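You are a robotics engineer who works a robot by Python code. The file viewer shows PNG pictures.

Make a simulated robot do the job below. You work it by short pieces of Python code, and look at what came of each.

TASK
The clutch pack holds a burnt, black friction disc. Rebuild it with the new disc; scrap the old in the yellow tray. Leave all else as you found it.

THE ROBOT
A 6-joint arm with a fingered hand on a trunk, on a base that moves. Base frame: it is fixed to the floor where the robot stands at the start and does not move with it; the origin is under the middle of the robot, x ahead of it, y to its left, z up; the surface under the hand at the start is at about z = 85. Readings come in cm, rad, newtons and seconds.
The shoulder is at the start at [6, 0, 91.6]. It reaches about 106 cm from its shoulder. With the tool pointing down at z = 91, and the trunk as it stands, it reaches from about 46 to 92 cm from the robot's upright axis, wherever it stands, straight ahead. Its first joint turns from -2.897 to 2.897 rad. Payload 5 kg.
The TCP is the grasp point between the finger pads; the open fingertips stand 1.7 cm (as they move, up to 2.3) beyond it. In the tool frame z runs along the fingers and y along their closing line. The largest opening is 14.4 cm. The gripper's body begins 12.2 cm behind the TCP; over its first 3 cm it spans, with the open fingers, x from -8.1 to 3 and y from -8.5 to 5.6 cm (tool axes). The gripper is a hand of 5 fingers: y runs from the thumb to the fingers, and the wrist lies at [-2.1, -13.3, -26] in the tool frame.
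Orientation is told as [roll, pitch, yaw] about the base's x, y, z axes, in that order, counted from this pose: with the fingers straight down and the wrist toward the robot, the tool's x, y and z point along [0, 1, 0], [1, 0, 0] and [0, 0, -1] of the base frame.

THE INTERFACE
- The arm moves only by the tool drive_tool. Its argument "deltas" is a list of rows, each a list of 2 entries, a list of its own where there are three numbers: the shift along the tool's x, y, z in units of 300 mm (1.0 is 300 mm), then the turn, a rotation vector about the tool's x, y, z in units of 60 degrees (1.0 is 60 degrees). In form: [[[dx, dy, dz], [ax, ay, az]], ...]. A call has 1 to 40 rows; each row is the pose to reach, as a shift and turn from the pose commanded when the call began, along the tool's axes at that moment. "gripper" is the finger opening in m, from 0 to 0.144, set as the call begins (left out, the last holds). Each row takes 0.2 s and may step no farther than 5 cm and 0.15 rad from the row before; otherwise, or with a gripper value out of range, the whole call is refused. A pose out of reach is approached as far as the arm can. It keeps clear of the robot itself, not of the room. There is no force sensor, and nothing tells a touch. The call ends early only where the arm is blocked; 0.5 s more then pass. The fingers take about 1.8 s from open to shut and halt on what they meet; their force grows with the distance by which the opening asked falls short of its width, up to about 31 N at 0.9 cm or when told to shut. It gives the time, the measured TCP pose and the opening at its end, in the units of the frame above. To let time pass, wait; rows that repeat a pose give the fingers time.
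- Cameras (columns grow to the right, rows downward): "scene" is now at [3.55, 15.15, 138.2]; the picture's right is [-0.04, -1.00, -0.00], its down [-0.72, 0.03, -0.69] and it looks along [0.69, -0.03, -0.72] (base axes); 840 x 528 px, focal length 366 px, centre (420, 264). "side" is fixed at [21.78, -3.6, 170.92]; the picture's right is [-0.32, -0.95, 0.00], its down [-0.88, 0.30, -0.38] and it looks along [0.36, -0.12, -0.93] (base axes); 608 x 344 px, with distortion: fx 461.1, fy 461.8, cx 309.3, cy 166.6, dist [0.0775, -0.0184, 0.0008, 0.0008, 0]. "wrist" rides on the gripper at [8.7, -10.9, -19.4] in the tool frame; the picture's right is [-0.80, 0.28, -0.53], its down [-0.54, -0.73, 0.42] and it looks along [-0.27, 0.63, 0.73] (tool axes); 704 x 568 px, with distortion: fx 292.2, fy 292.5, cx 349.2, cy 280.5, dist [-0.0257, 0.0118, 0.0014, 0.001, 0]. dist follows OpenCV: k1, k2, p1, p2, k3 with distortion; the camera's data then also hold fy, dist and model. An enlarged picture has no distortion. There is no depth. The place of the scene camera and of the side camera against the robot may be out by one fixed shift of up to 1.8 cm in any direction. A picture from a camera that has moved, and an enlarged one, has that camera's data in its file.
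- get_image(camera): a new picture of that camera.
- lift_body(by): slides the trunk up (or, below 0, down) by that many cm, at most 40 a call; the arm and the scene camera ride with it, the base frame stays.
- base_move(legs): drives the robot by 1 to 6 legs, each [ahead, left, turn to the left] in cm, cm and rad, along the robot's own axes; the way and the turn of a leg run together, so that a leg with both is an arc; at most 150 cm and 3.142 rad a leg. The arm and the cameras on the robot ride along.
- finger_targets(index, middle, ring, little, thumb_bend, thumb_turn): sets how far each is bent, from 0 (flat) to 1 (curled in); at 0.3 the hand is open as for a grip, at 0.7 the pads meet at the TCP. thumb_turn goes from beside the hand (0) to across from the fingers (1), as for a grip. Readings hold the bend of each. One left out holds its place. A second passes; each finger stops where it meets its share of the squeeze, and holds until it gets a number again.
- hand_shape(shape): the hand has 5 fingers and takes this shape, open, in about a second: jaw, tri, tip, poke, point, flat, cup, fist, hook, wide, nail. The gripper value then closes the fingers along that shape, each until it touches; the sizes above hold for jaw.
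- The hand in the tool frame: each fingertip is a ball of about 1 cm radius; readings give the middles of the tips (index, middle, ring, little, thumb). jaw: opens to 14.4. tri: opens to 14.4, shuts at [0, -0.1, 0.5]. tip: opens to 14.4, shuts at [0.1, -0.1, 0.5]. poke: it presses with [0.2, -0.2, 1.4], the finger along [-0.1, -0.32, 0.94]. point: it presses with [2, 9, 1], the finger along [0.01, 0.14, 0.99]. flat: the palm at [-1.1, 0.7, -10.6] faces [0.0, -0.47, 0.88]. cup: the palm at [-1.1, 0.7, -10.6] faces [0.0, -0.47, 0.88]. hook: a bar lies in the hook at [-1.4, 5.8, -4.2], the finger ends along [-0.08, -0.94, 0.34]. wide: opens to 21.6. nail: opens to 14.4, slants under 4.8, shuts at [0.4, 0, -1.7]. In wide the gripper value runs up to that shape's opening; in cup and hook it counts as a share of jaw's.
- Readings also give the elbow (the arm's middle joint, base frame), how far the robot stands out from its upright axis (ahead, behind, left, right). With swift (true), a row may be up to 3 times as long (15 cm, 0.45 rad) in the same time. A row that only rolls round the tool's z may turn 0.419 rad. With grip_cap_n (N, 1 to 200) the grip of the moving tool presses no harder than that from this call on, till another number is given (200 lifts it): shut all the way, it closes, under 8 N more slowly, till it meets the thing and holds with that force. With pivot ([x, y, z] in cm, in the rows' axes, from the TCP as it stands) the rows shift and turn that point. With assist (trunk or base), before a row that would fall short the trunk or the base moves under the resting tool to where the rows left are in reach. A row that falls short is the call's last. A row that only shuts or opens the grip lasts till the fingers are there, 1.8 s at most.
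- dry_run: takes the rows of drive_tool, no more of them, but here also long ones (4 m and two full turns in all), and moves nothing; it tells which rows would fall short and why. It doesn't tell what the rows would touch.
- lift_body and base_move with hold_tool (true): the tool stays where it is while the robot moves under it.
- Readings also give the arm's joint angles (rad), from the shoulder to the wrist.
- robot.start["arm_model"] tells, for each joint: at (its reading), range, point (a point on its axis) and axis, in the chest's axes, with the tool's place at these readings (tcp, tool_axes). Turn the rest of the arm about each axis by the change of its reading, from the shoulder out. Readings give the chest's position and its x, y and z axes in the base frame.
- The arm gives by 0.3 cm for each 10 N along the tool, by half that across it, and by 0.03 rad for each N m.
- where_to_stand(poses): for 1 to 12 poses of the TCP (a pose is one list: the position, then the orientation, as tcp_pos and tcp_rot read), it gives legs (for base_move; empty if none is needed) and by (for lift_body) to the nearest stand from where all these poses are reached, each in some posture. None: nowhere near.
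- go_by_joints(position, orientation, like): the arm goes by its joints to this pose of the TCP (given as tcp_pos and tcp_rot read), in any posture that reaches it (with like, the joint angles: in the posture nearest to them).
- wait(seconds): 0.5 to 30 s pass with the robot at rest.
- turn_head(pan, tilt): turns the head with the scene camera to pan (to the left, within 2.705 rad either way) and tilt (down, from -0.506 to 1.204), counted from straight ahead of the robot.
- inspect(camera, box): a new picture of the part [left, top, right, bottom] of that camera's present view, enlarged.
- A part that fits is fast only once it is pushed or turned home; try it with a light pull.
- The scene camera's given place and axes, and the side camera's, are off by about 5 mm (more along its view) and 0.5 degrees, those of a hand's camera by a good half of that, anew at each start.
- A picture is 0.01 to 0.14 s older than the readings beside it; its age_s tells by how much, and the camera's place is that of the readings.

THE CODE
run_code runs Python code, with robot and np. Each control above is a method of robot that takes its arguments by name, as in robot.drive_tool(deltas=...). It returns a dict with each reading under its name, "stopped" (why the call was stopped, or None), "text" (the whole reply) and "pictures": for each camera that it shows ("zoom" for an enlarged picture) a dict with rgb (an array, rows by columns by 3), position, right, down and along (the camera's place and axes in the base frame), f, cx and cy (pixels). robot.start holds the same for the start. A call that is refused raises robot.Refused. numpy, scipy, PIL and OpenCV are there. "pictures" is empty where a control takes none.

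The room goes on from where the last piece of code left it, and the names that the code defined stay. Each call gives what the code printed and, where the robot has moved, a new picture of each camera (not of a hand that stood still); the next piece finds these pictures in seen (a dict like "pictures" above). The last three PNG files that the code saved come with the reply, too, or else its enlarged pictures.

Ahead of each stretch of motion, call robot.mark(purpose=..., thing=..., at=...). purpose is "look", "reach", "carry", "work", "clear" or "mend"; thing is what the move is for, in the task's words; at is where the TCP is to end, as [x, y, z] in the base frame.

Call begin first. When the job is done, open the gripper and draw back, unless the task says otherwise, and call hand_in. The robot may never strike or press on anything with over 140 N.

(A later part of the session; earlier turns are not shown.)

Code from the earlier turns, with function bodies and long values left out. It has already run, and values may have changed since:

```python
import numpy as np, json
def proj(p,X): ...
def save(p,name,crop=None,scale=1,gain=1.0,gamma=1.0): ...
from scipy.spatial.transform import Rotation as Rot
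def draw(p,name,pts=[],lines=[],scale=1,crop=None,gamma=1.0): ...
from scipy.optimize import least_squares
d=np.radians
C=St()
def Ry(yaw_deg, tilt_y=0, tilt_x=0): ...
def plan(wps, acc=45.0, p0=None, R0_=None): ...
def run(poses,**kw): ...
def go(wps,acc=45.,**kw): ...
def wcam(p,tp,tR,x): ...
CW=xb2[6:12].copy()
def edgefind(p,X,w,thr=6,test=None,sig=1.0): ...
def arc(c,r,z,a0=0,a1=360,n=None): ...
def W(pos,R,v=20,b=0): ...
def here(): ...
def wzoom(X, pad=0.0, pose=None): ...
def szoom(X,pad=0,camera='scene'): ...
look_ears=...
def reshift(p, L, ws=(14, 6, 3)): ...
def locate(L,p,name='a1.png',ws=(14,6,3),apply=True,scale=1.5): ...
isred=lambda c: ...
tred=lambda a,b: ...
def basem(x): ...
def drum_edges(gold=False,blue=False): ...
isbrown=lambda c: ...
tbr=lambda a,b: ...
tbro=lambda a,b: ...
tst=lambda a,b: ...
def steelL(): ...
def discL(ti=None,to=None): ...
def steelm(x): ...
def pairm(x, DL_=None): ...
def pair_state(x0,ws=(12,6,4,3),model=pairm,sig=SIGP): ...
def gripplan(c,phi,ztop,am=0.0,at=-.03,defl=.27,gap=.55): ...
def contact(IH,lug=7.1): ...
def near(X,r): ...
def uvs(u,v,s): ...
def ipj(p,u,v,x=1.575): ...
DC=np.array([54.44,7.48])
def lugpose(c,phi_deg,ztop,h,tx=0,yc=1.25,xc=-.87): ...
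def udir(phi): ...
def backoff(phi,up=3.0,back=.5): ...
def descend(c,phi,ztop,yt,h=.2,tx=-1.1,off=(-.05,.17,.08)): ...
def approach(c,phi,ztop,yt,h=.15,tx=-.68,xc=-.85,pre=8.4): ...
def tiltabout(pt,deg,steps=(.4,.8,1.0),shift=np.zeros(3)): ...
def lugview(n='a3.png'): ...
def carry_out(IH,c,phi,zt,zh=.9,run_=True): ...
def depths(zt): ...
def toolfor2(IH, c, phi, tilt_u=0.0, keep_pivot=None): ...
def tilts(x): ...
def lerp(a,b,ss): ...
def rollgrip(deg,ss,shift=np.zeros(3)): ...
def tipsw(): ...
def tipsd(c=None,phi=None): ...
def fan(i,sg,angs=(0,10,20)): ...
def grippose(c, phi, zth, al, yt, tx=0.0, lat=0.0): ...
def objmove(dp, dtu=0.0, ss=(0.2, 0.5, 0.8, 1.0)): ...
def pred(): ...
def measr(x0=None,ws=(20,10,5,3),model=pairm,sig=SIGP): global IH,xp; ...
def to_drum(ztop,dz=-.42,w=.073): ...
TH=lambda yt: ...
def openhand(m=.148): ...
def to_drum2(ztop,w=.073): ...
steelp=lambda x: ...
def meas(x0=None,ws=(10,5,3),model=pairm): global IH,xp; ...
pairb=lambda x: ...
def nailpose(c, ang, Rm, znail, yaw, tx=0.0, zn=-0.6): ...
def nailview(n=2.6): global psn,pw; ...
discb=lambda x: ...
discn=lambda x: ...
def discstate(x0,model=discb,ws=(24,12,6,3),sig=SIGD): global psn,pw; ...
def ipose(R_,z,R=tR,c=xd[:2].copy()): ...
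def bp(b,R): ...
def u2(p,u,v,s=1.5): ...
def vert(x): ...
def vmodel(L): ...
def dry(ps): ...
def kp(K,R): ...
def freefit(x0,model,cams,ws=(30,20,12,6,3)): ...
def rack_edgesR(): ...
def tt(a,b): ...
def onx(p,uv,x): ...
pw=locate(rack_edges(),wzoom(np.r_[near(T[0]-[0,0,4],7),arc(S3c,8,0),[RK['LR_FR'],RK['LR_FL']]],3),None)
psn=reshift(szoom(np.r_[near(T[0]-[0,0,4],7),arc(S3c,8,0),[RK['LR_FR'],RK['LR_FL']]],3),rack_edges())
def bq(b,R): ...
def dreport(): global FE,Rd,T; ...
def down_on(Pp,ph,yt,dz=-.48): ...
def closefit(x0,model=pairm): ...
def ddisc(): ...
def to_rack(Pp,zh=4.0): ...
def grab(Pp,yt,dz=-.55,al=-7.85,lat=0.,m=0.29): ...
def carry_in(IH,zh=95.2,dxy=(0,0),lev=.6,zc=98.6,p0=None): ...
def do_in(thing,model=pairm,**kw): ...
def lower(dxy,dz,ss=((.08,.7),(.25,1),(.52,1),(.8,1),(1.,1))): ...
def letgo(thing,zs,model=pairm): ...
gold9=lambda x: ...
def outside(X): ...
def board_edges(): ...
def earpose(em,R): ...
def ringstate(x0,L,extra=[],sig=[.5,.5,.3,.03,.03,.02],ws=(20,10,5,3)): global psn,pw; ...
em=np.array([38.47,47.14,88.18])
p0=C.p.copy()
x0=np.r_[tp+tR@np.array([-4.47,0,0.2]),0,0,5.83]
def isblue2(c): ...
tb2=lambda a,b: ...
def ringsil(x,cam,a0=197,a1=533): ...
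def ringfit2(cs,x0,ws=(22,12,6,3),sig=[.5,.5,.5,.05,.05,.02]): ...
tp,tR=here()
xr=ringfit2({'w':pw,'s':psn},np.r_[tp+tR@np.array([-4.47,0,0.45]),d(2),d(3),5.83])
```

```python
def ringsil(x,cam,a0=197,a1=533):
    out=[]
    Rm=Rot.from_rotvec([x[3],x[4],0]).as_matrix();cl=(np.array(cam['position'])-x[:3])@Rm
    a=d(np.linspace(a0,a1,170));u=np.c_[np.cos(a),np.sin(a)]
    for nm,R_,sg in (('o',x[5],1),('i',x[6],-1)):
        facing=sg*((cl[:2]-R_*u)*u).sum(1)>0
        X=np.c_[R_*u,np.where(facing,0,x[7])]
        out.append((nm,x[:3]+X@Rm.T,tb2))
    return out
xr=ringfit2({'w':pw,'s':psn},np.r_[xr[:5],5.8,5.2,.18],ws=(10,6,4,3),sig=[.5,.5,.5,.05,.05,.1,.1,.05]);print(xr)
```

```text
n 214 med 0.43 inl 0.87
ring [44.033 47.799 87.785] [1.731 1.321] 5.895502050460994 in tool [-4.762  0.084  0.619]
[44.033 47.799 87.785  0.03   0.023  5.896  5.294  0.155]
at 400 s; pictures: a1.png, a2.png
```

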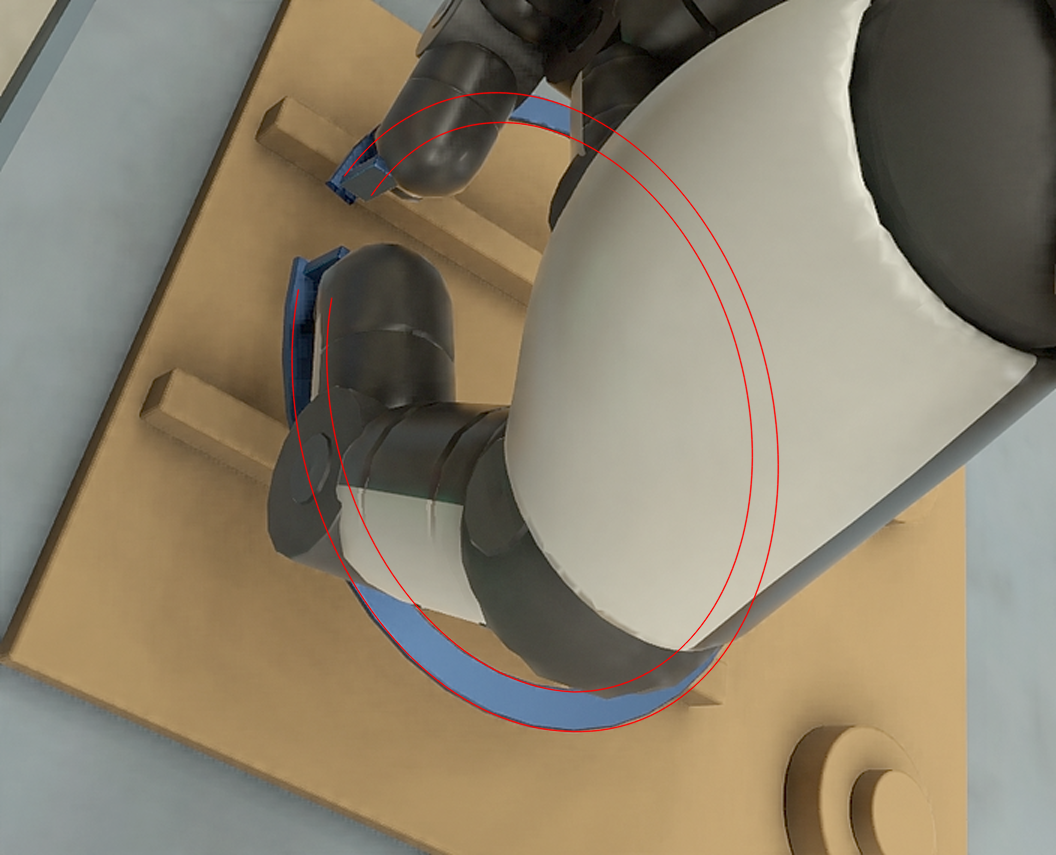

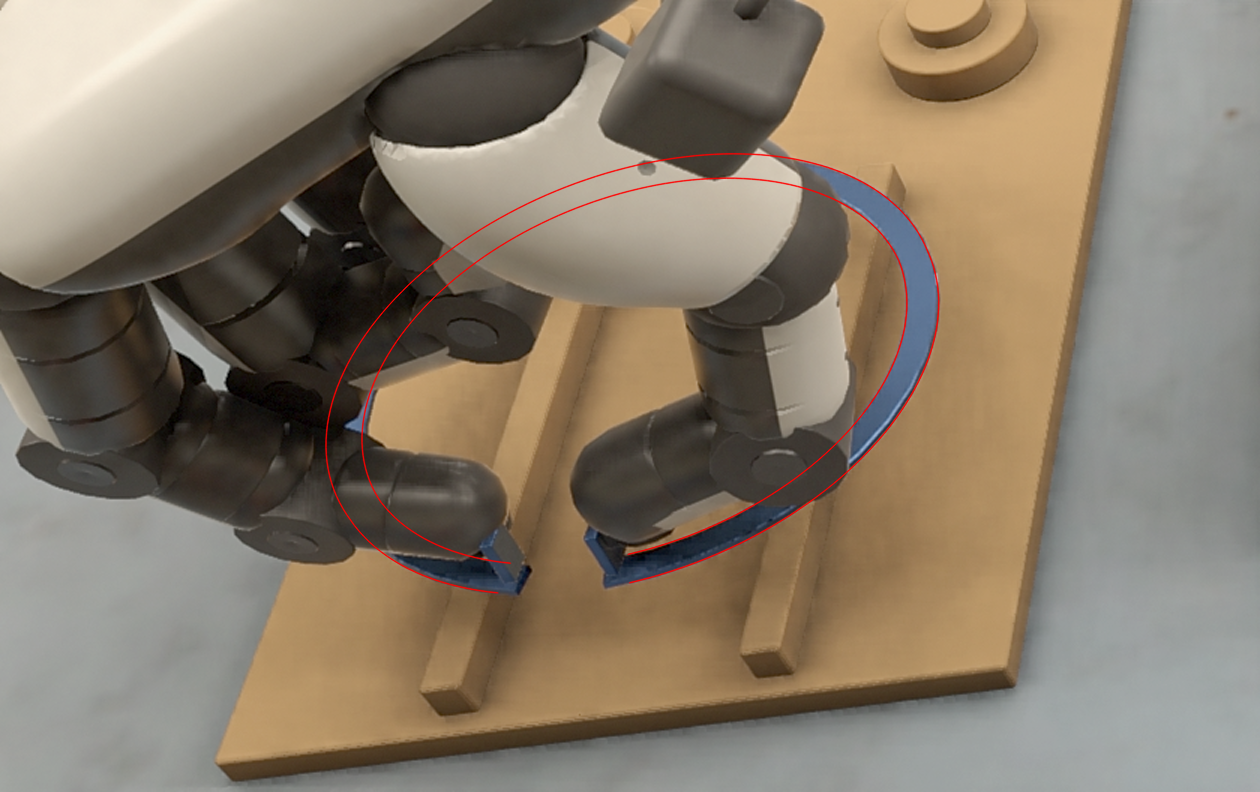

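```python
tp,tR=here()
tilt=Rot.from_rotvec([d(1.3),d(1.7),0]).as_matrix()
ringR_t=tR.T@tilt       # ring's axes in tool
ringc_t=np.array([-4.50,0.0,0.33])
Rr=Rot.from_rotvec([0,0,d(96.6-95.7)]).as_matrix()@tilt.T@tR
C.off=np.array([0,0.15,0.]);C.offR=np.eye(3)
tH=np.r_[DC[:2],95.35]-Rr@ringc_t
print(tH,Rot.from_matrix(Rr@Ry(96.6).T).as_rotvec()*57.3)
robot.mark(purpose='carry',thing='snap ring',at=[float(v) for v in tH])
wp=[(C.p+[0,0,4.5],C.R,12,3.),W([48.6,21,99.2],Rr,24,6),W([tH[0],tH[1],99.2],Rr,18,2.),W(tH,Rr,7)]
ps=plan(wp,acc=30)
for p_,R_ in ps: print(p_, (p_+R_@ringc_t))
```

```text
[49.963  6.95  95.547] [-0.894 -1.807  0.21 ]
[39.281 47.062 88.945] [43.756 47.541 88.614]
[39.302 47.005 90.681] [43.776 47.483 90.351]
[39.659 46.001 92.689] [44.133 46.481 92.363]
[40.368 44.004 93.604] [44.843 44.488 93.289]
[41.369 41.191 94.284] [45.844 41.681 93.983]
[42.746 37.316 95.221] [47.222 37.813 94.939]
[44.288 32.98  96.268] [48.764 33.486 96.009]
[45.776 28.793 97.28 ] [50.253 29.307 97.043]
[46.93  25.522 98.062] [51.407 26.042 97.841]
[47.829 22.5   98.629] [52.306 23.025 98.42 ]
[48.531 19.397 99.003] [53.007 19.925 98.802]
[49.029 16.238 99.183] [53.505 16.768 98.985]
[49.371 12.908 99.2  ] [53.847 13.438 99.003]
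[49.669  9.836 99.2  ] [54.145 10.365 99.003]
[49.868  7.788 99.025] [54.344  8.318 98.828]
[49.962  6.814 97.516] [54.439  7.344 97.319]
[49.963  6.8   96.127] [54.44  7.33 95.93]
[49.963  6.8   95.547] [54.44  7.33 95.35]
at 400 s; pictures: none, as the robot has not moved
```

```python
run(ps)
tp,tR=here()
def ringsee(L,c):
    global pw,psn,pdn
    pw=locate(L,wzoom(np.r_[arc(DC_,8.5,-1.5),arc(c,6,2)],3),None)
    psn=reshift(szoom(np.r_[arc(DC_,9,-4),arc(c,7,3)],3),L)
    pdn=reshift(szoom(np.r_[arc(DC_,9,-4),arc(c,7,3)],3,'side'),L)
    return {'w':pw,'s':psn,'d':pdn}
DC_=np.r_[DC[:2],94.36]
c=tp+tR@ringc_t
cs=ringsee(drum_edges(True),c)
xr=ringfit2(cs,np.r_[c,0,0,5.83,5.22,.18],ws=(14,8,4,3),sig=[.3,.3,.3,.05,.05,.05,.05,.03]);print(xr)
```

```text
t 404.1 stopped None cmd [49.963  6.8   95.547] read [49.9, 7.01, 95.63] dpos [-0.063  0.21   0.083] drot(mrad) [-6.08   1.813 -3.428] w 1.27
  tips [[0.41, 1.58, -1.59], [-1.18, -0.33, -8.21], [-3.63, -0.72, -9.31], [-5.29, -0.74, -10.07], [0.23, -1.91, -1.77]] bend [0.73, 1.0, 1.0, 1.0, 0.51, 1.0] q [0.117, 0.061, 0.0, 1.717, 0.033, 1.834, -2.475] chest [0.15, 0.06, 91.61]
n 205 med 0.47 inl 0.89
tool corr [-0.023 -0.055  0.062] [15.513  1.027  7.994] off [-0.023  0.095  0.062] offR [12.43   1.881  2.574]
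n 116 med 0.75 inl 0.72
shift [ 1.646 -0.511]
n 54 med 0.4 inl 0.94
shift [-2.469  0.508]
n 205 med 0.51 inl 0.87
ring [54.281  7.368 95.17 ] [0.269 2.298] 5.848185242804812 in tool [-4.351 -0.053  0.567]
[54.281  7.368 95.17   0.005  0.04   5.848  5.241  0.195]
at 404 s; pictures: scene, wrist, side, a1.png, a2.png, a3.png
```

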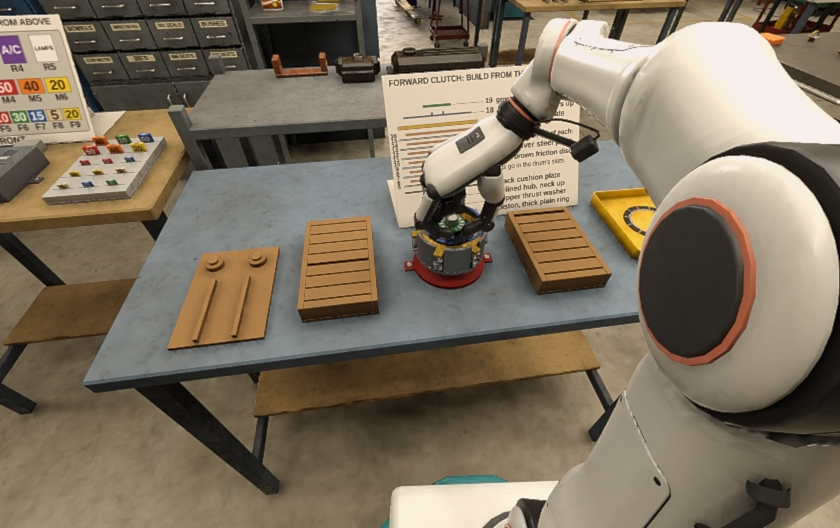

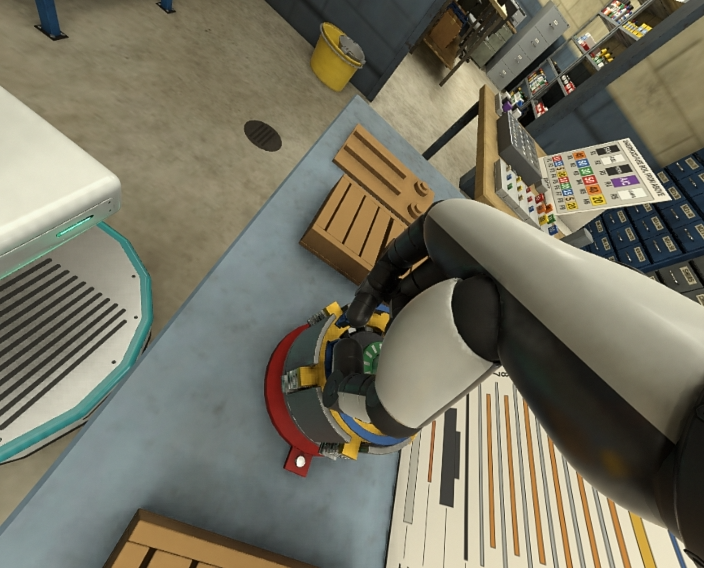

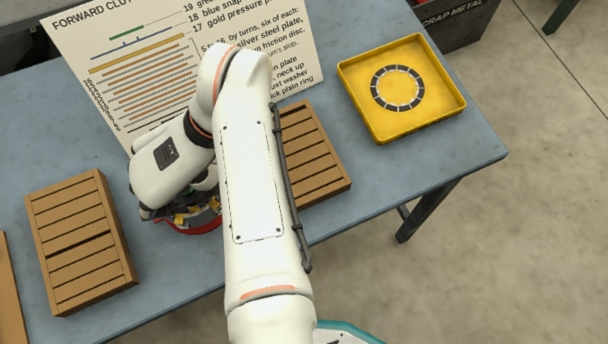

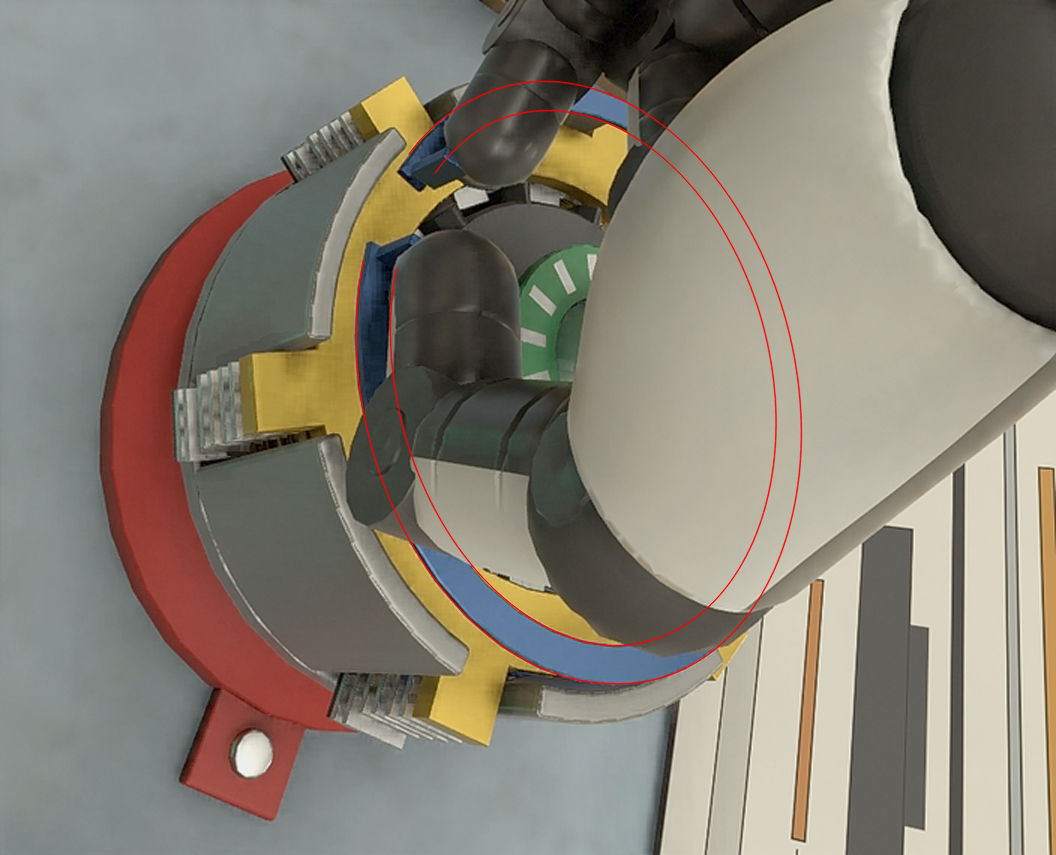

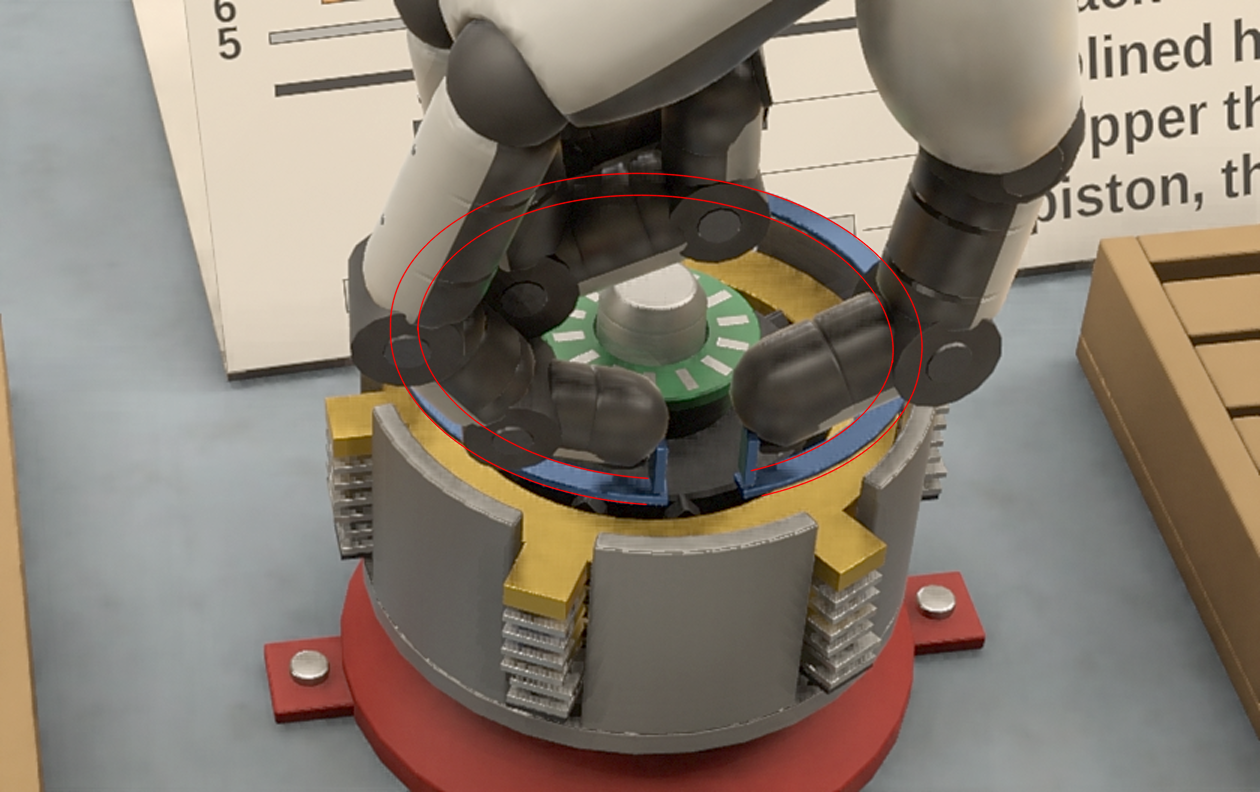

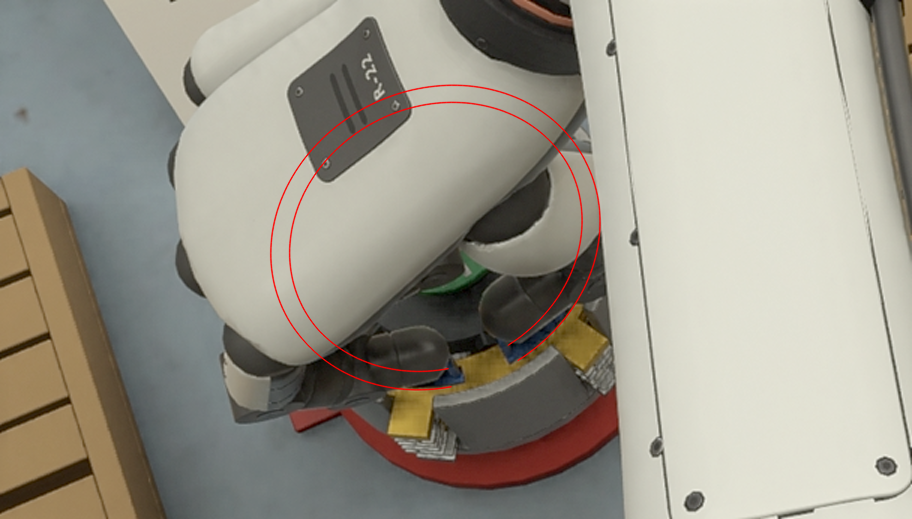

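```python
r=robot.get_image(camera='wrist');print({k:v for k,v in r.items() if k in('t','tcp_pos','tcp_rot','width','fingertips')})
if 'tcp_rot' in r: C.last={**C.last,**{k:v for k,v in r.items() if k!='pictures'}}
L=drum_edges(True)
cs=ringsee(L,xr[:3])
xr=ringfit2(cs,np.r_[xr[:5],5.83,5.22,.18],ws=(8,4,3),sig=[.3,.3,.3,.05,.05,.05,.05,.03]);print(xr)
for i,(v,p) in enumerate(cs.items()):
    draw(p,'a%d.png'%(i+1),lines=[(X,(255,0,0)) for _,X,_ in ringsil(xr,p)]+[(X,(0,255,0)) for _,X,_ in L],scale=1.5,gamma=.65)
```

```text
{}
n 235 med 0.56 inl 0.9
tool corr [ 0.022  0.102 -0.119] [ 6.437  1.419 11.326] off [-0.001  0.197 -0.057] offR [3.352 2.243 5.902]
n 118 med 0.81 inl 0.75
shift [ 1.855 -0.482]
n 58 med 0.38 inl 0.95
shift [-2.562  0.494]
n 215 med 0.42 inl 0.92
ring [54.188  7.368 95.229] [-0.274  2.226] 5.7942158846260785 in tool [-4.229 -0.153  0.381]
[54.188  7.368 95.229 -0.005  0.039  5.794  5.201  0.196]
at 404 s; pictures: a1.png, a2.png, a3.png
```

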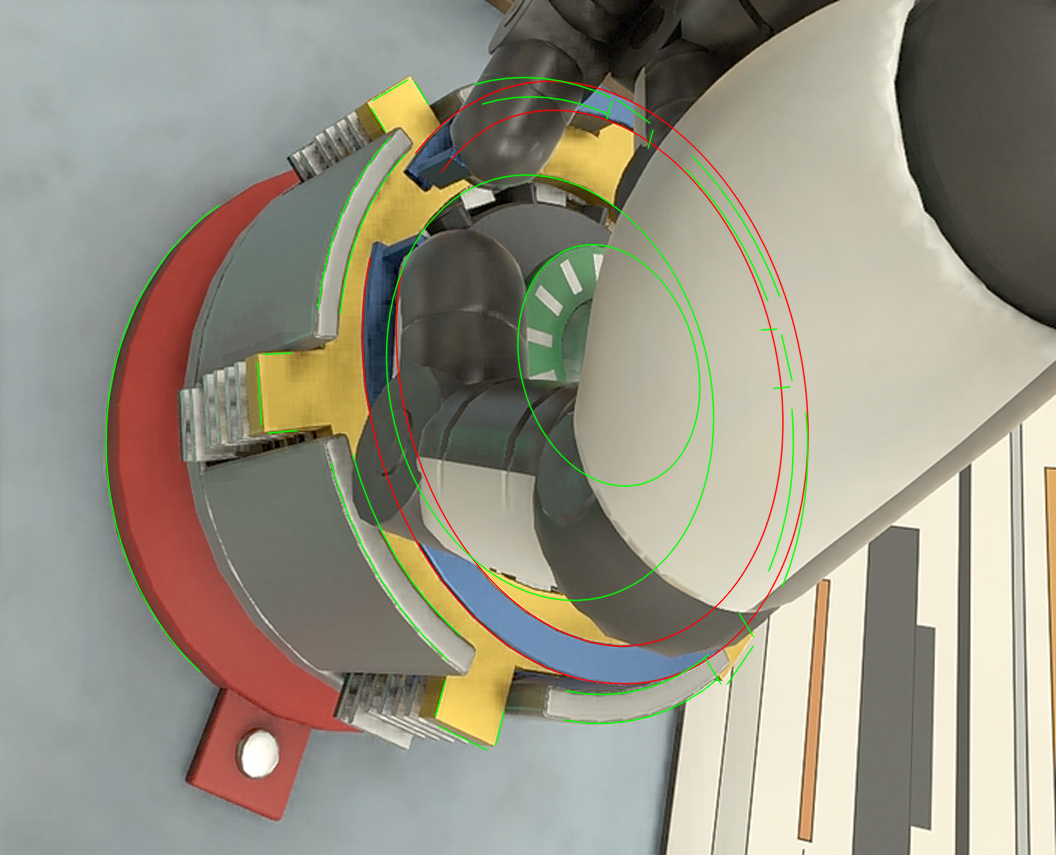

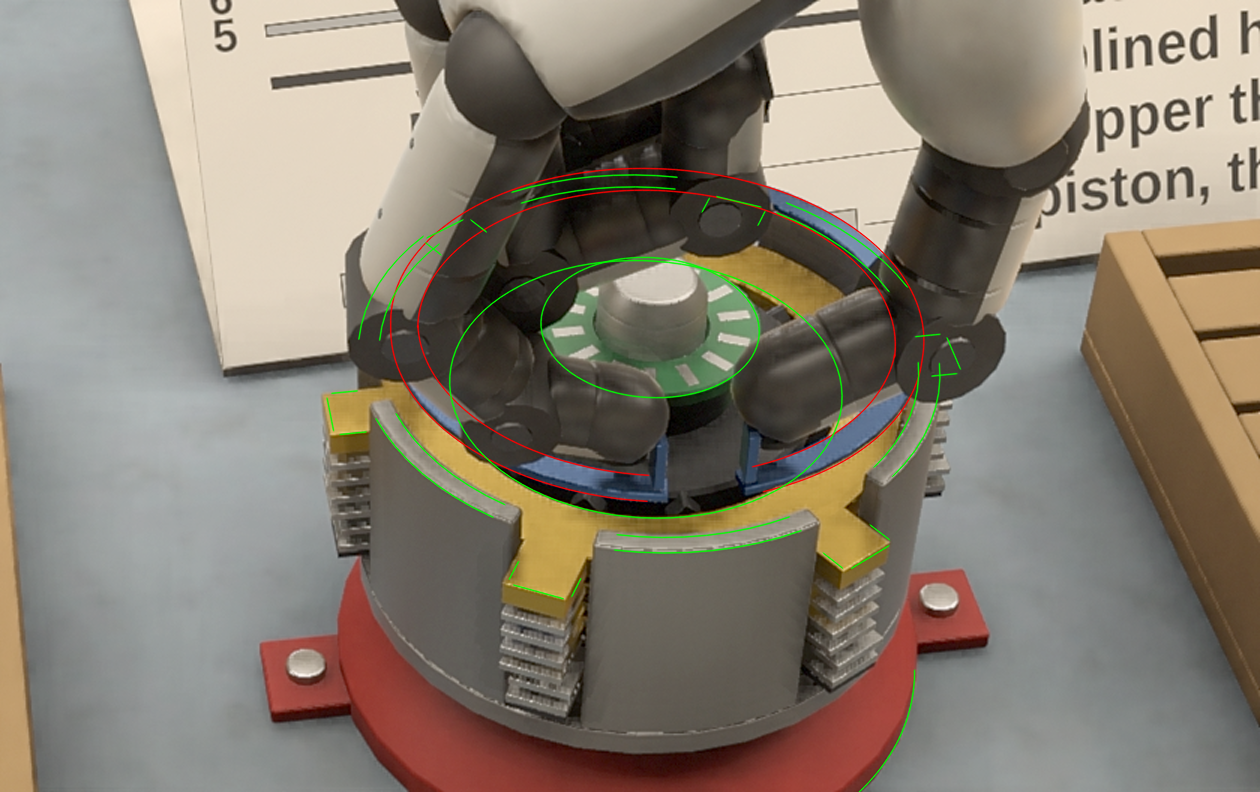

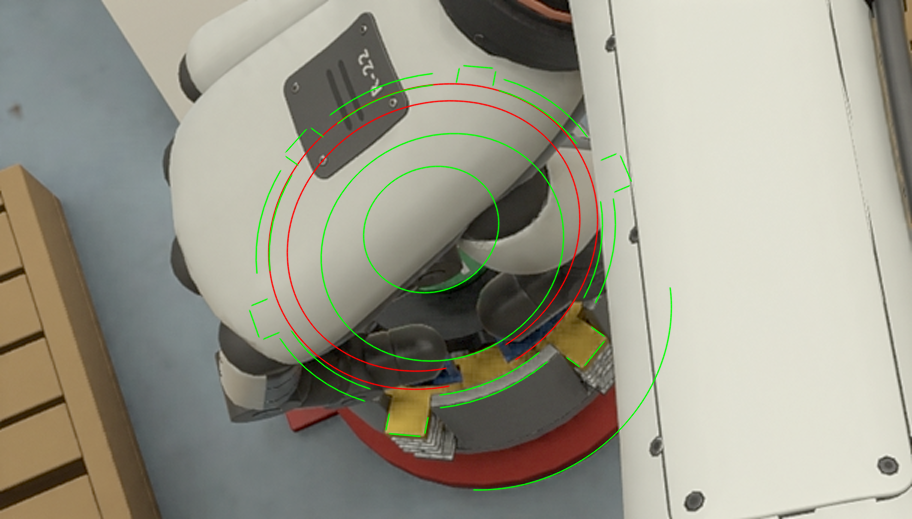

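```python
def ringmove(c_now,c_new,rv,ss):
    ps=[]
    for s,t in ss:
        Q=Rot.from_rotvec(np.array(rv)*t).as_matrix()
        dd=c_new-c_now
        ps.append((c_now+Q@(C.p+C.off-c_now)+np.r_[dd[:2]*t,dd[2]*s]-C.off,Q@C.R))
    return ps
c_now=np.array([54.24,7.37,95.2]);c_new=np.array([54.43,7.48,94.55])
ps=ringmove(c_now,c_new,[0,d(-1.8),0],((.15,.4),(.55,.85),(1,1)))
robot.mark(purpose='carry',thing='snap ring',at=[float(v) for v in ps[-1][0]])
run(ps)
```

```text
t 405.0 stopped None cmd [50.146  6.91  94.763] read [50.04, 7.06, 94.86] dpos [-0.106  0.15   0.097] drot(mrad) [-1.313  1.57  -1.757] w 1.27
  tips [[0.41, 1.58, -1.59], [-1.18, -0.33, -8.21], [-3.63, -0.72, -9.31], [-5.29, -0.74, -10.07], [0.23, -1.91, -1.77]] bend [0.73, 1.0, 1.0, 1.0, 0.51, 1.0] q [0.12, 0.044, 0.0, 1.754, 0.066, 1.78, -2.485] chest [0.15, 0.06, 91.61]
at 405 s; pictures: scene, wrist, side
```

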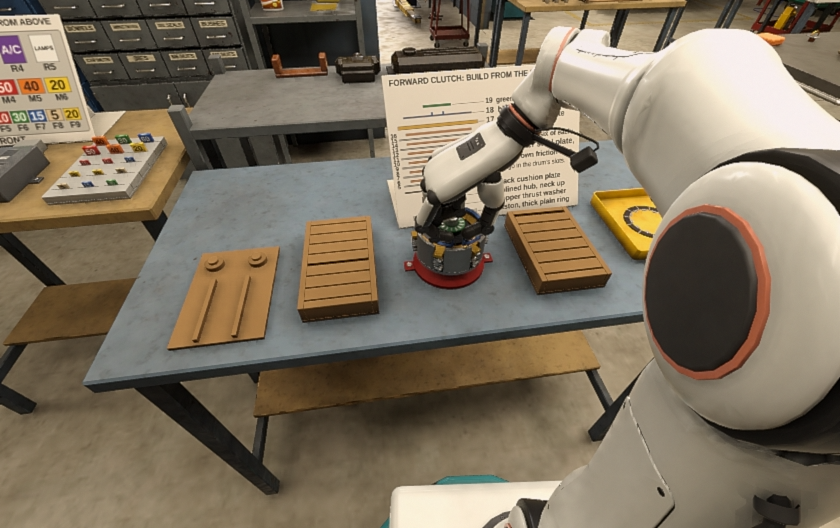

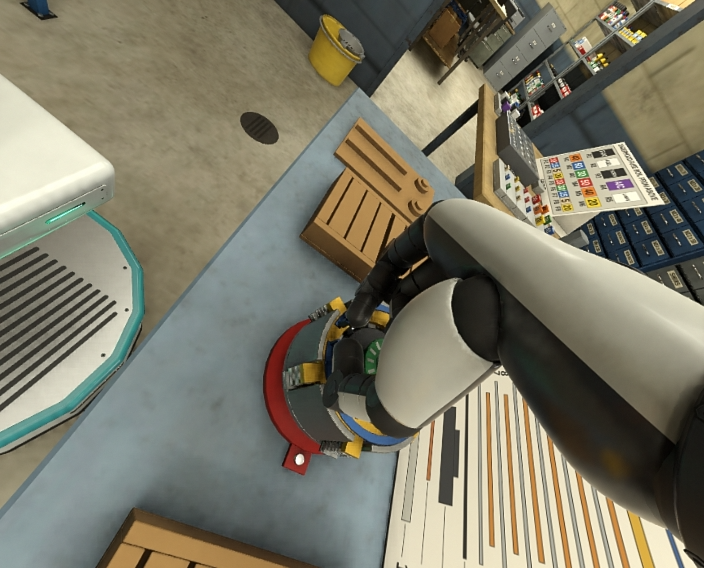

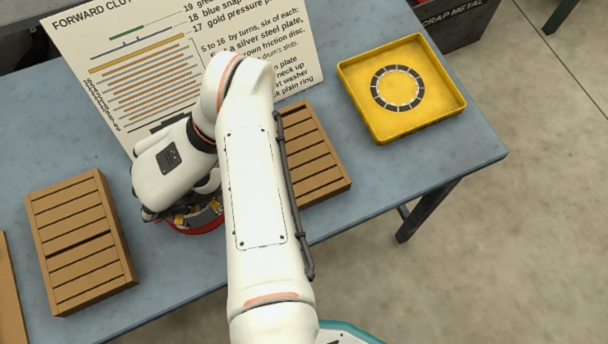

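```python
cs=ringsee(L,c_new)
xr=ringfit2(cs,np.r_[c_new,0,0,5.82,5.22,.19],ws=(10,6,4,3),sig=[.3,.3,.3,.05,.05,.05,.05,.03]);print(xr)
for i,(v,p) in enumerate(cs.items()):
    save(p,'a%d.png'%(i+1),gamma=.65,scale=1.5)
```

```text
n 232 med 0.52 inl 0.91
tool corr [-0.028 -0.132  0.016] [ 2.913 -0.105  9.594] off [-0.029  0.065 -0.04 ] offR [4.6   0.483 5.839]
n 86 med 0.42 inl 0.9
shift [ 2.792 -1.011]
n 50 med 0.19 inl 0.92
shift [-1.411  0.345]
n 211 med 0.44 inl 0.83
ring [54.333  7.329 94.665] [-0.303 -0.463] 5.775256264159818 in tool [-4.215 -0.169  0.317]
[54.333  7.329 94.665 -0.005 -0.008  5.775  5.2    0.176]
at 405 s; pictures: a1.png, a2.png, a3.png
```

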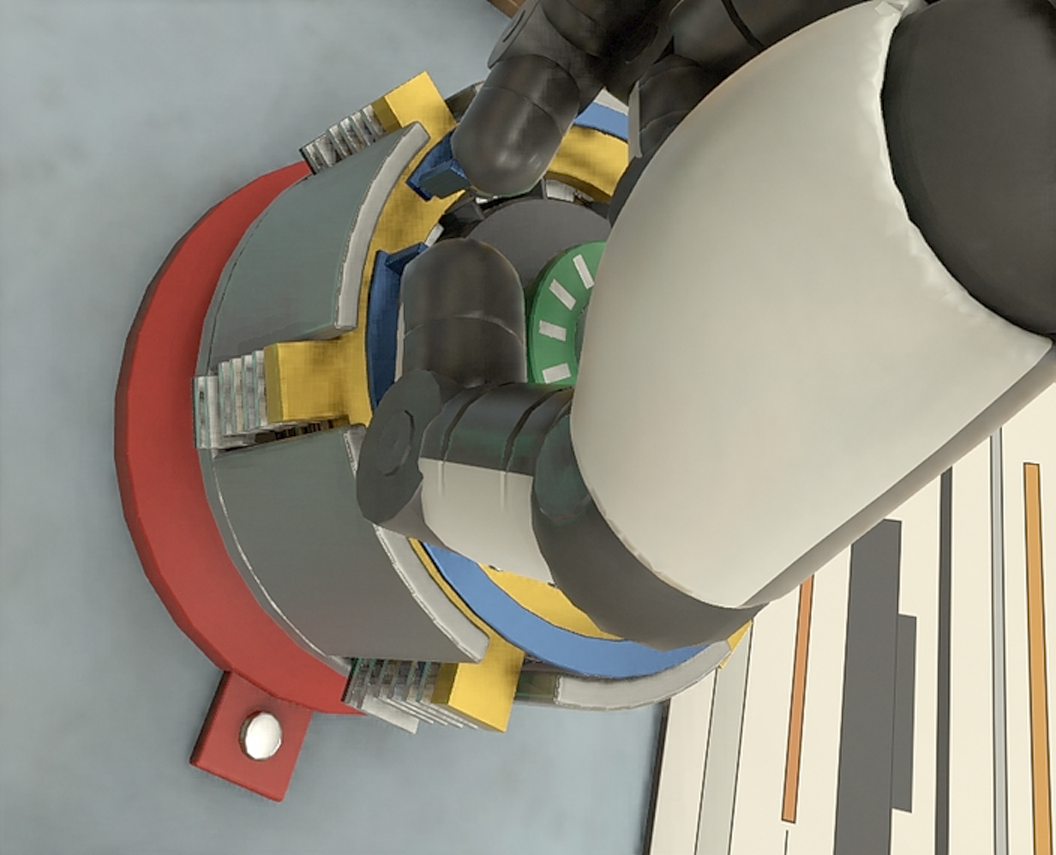

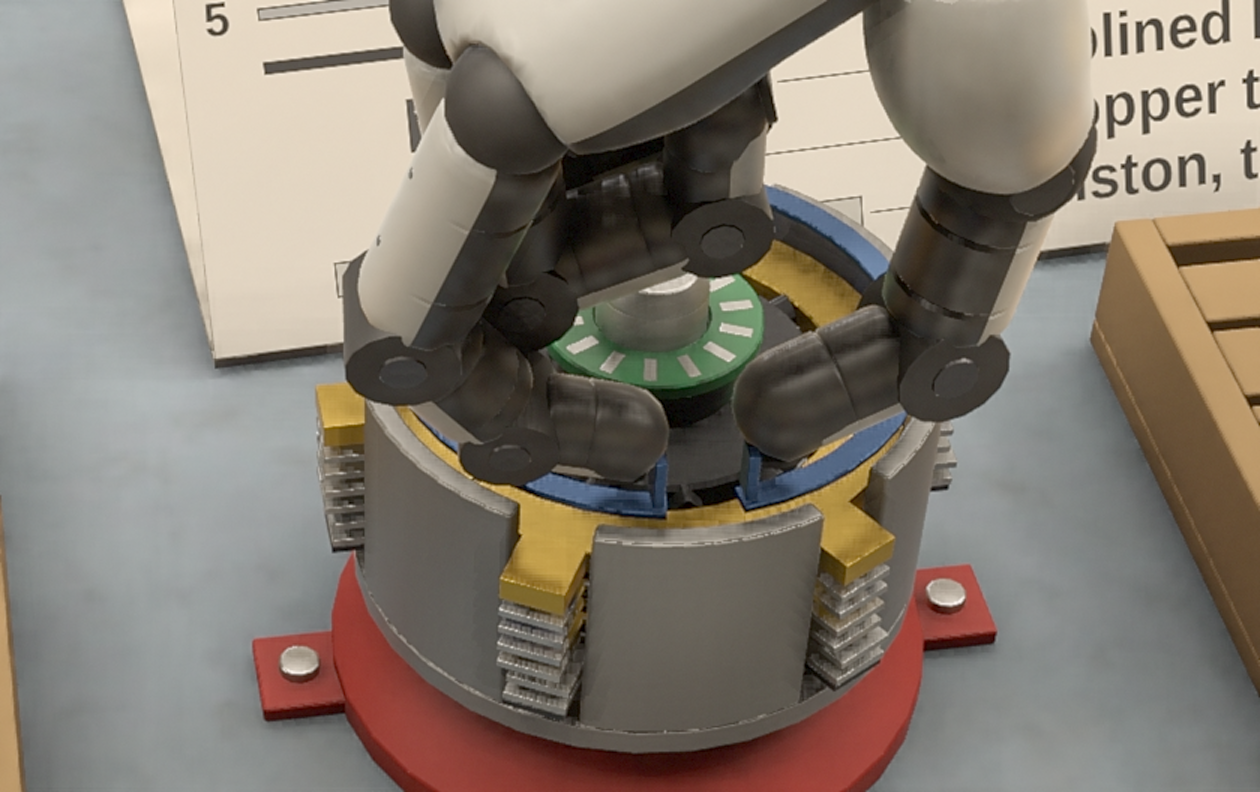

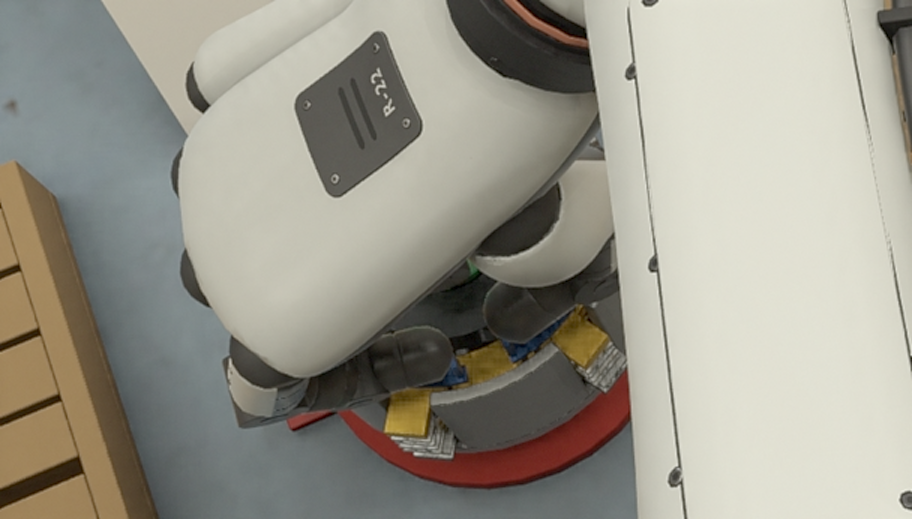

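```python
lower([.08,.13],.62,ss=((.05,.8),(.3,1),(.7,1),(1,1)))
c_new=np.array([54.41,7.46,94.03])
cs=ringsee(L,c_new)
xr=ringfit2(cs,np.r_[c_new,0,0,5.79,5.2,.19],ws=(8,5,3),sig=[.3,.3,.3,.05,.05,.05,.05,.03]);print(xr)
for i,(v,p) in enumerate(cs.items()):
    save(p,'a%d.png'%(i+1),gamma=.65,scale=1.5)
```

```text
t 406.2 stopped None cmd [50.226  7.04  94.143] read [50.14, 7.09, 94.19] dpos [-0.086  0.05   0.047] drot(mrad) [-0.203  0.694 -0.733] w 1.22
  tips [[0.41, 1.58, -1.59], [-1.18, -0.33, -8.21], [-3.63, -0.72, -9.31], [-5.29, -0.74, -10.07], [0.23, -1.91, -1.77]] bend [0.73, 1.0, 1.0, 1.0, 0.51, 1.0] q [0.117, 0.049, 0.0, 1.765, 0.077, 1.759, -2.482] chest [0.15, 0.06, 91.61]
n 211 med 0.41 inl 0.89
tool corr [ 0.063  0.053 -0.013] [2.697 1.928 6.806] off [ 0.034  0.119 -0.054] offR [5.493 1.637 4.071]
n 86 med 0.51 inl 0.88
shift [ 2.536 -0.978]
n 51 med 0.15 inl 0.9
shift [-1.004  0.149]
n 193 med 0.43 inl 0.9
ring [54.483  7.496 94.194] [-0.3   -2.419] 5.763578197906947 in tool [-4.23  -0.182  0.151]
[54.483  7.496 94.194 -0.005 -0.042  5.764  5.21   0.192]
at 406 s; pictures: scene, wrist, side, a1.png, a2.png, a3.png
```

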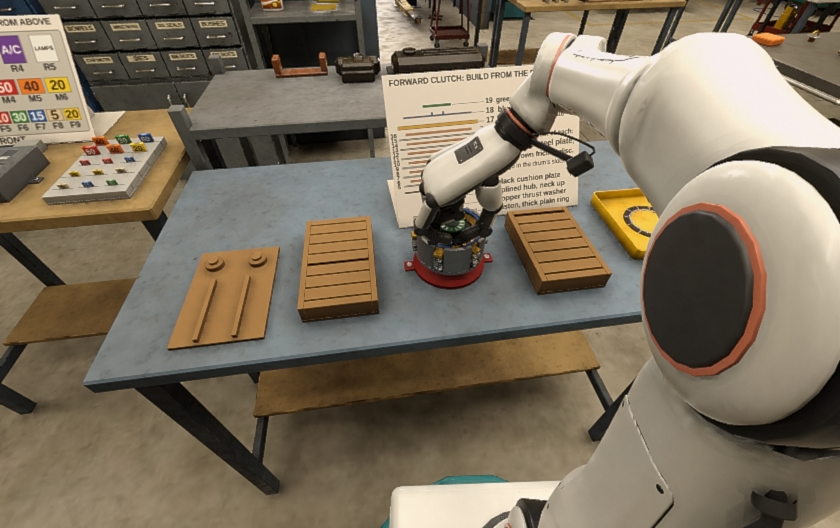

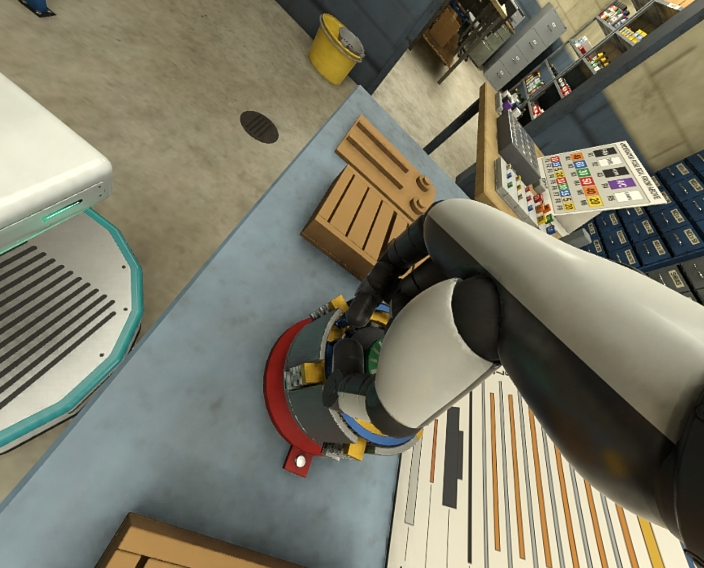

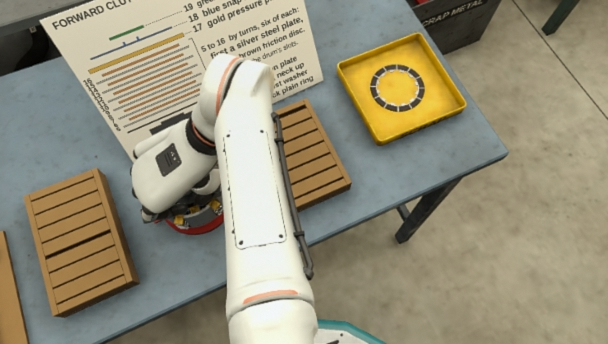

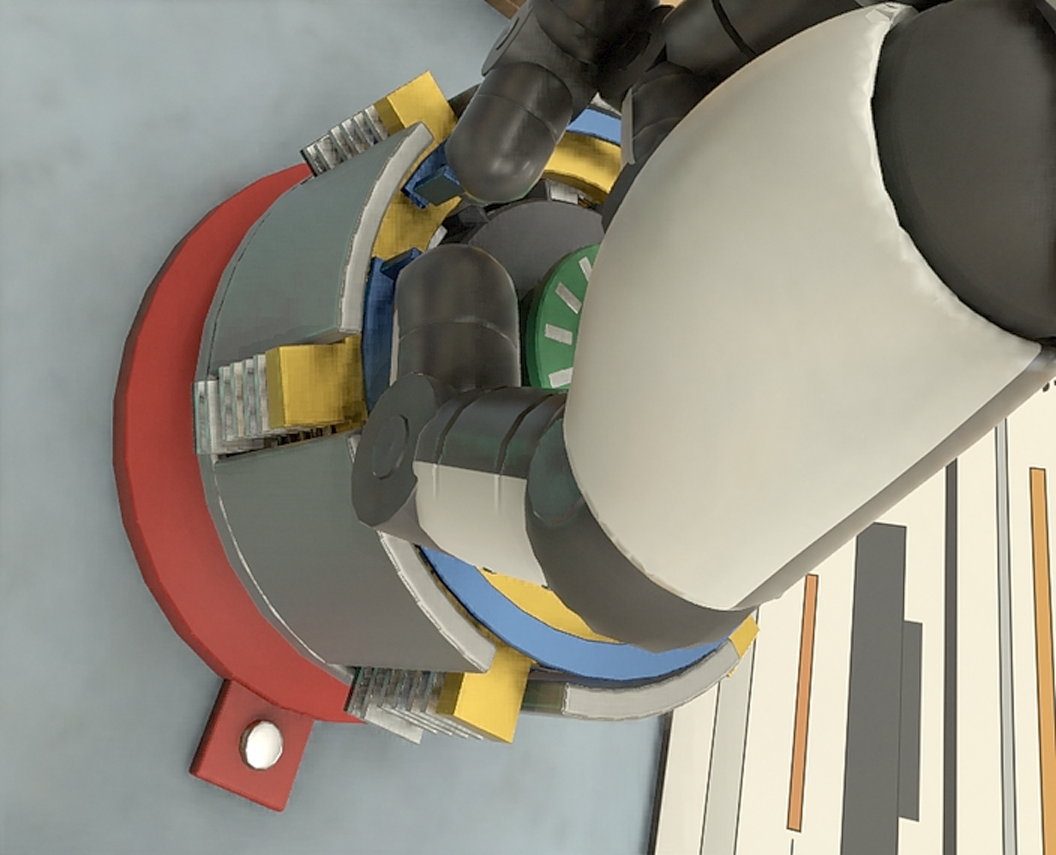

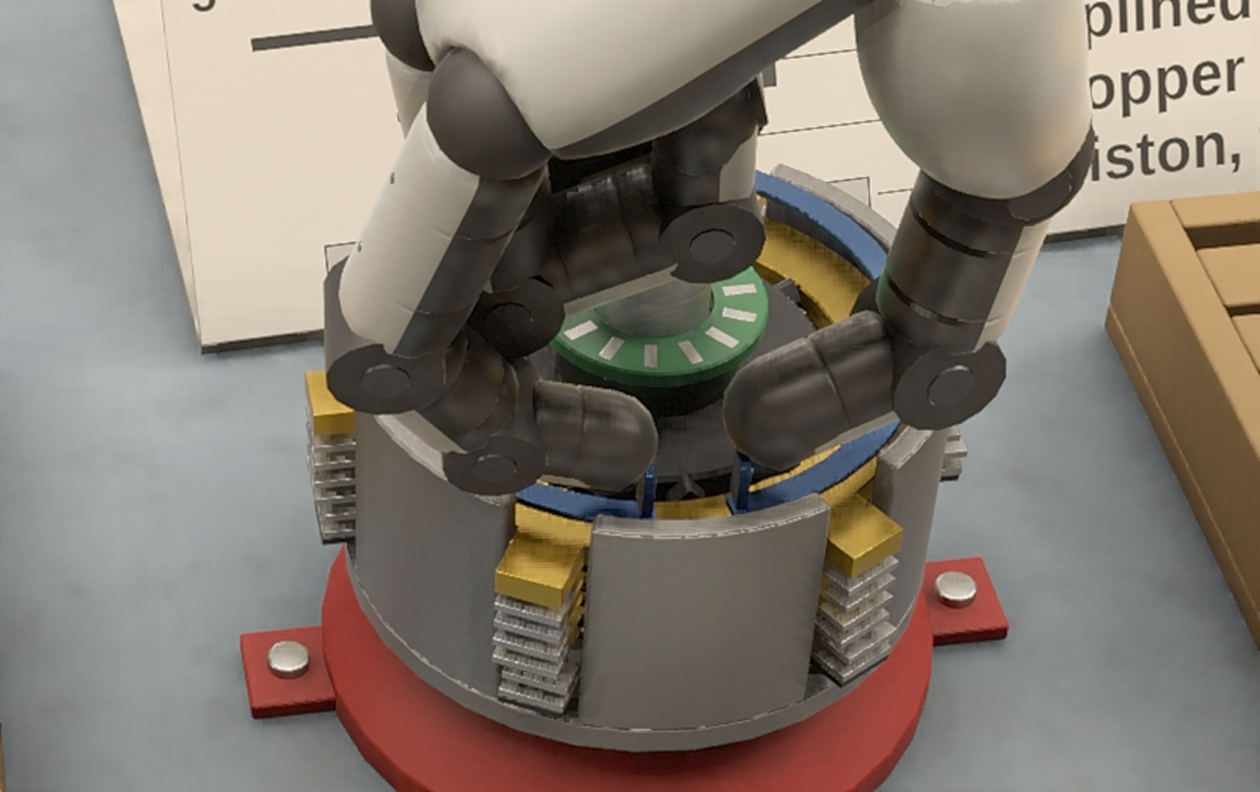

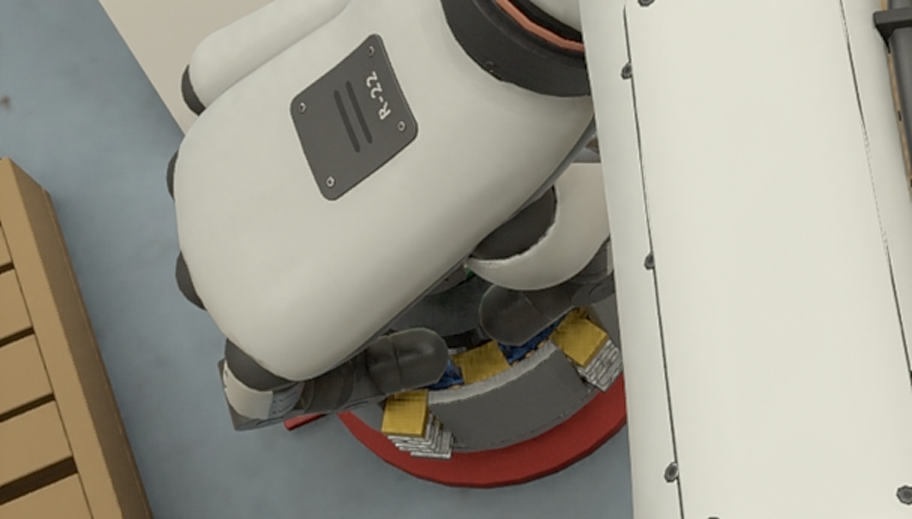

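```python
tp,tR=here()
z1=wcam(wzoom(arc(DC_,6,0,85,135),14),tp,tR,CW)
z2=wcam(wzoom(arc(DC_,6,0,255,345),14),tp,tR,CW)
z3=szoom(arc(DC_,6,0,-70,40),8)
for i,p in enumerate([z1,z2,z3]):
    draw(p,'a%d.png'%(i+1),lines=[(arc(DC_,5.95,0),(0,255,0))] if False else [],scale=1.5,gamma=.65)
```

```text
at 406 s; pictures: a1.png, a2.png, a3.png
```

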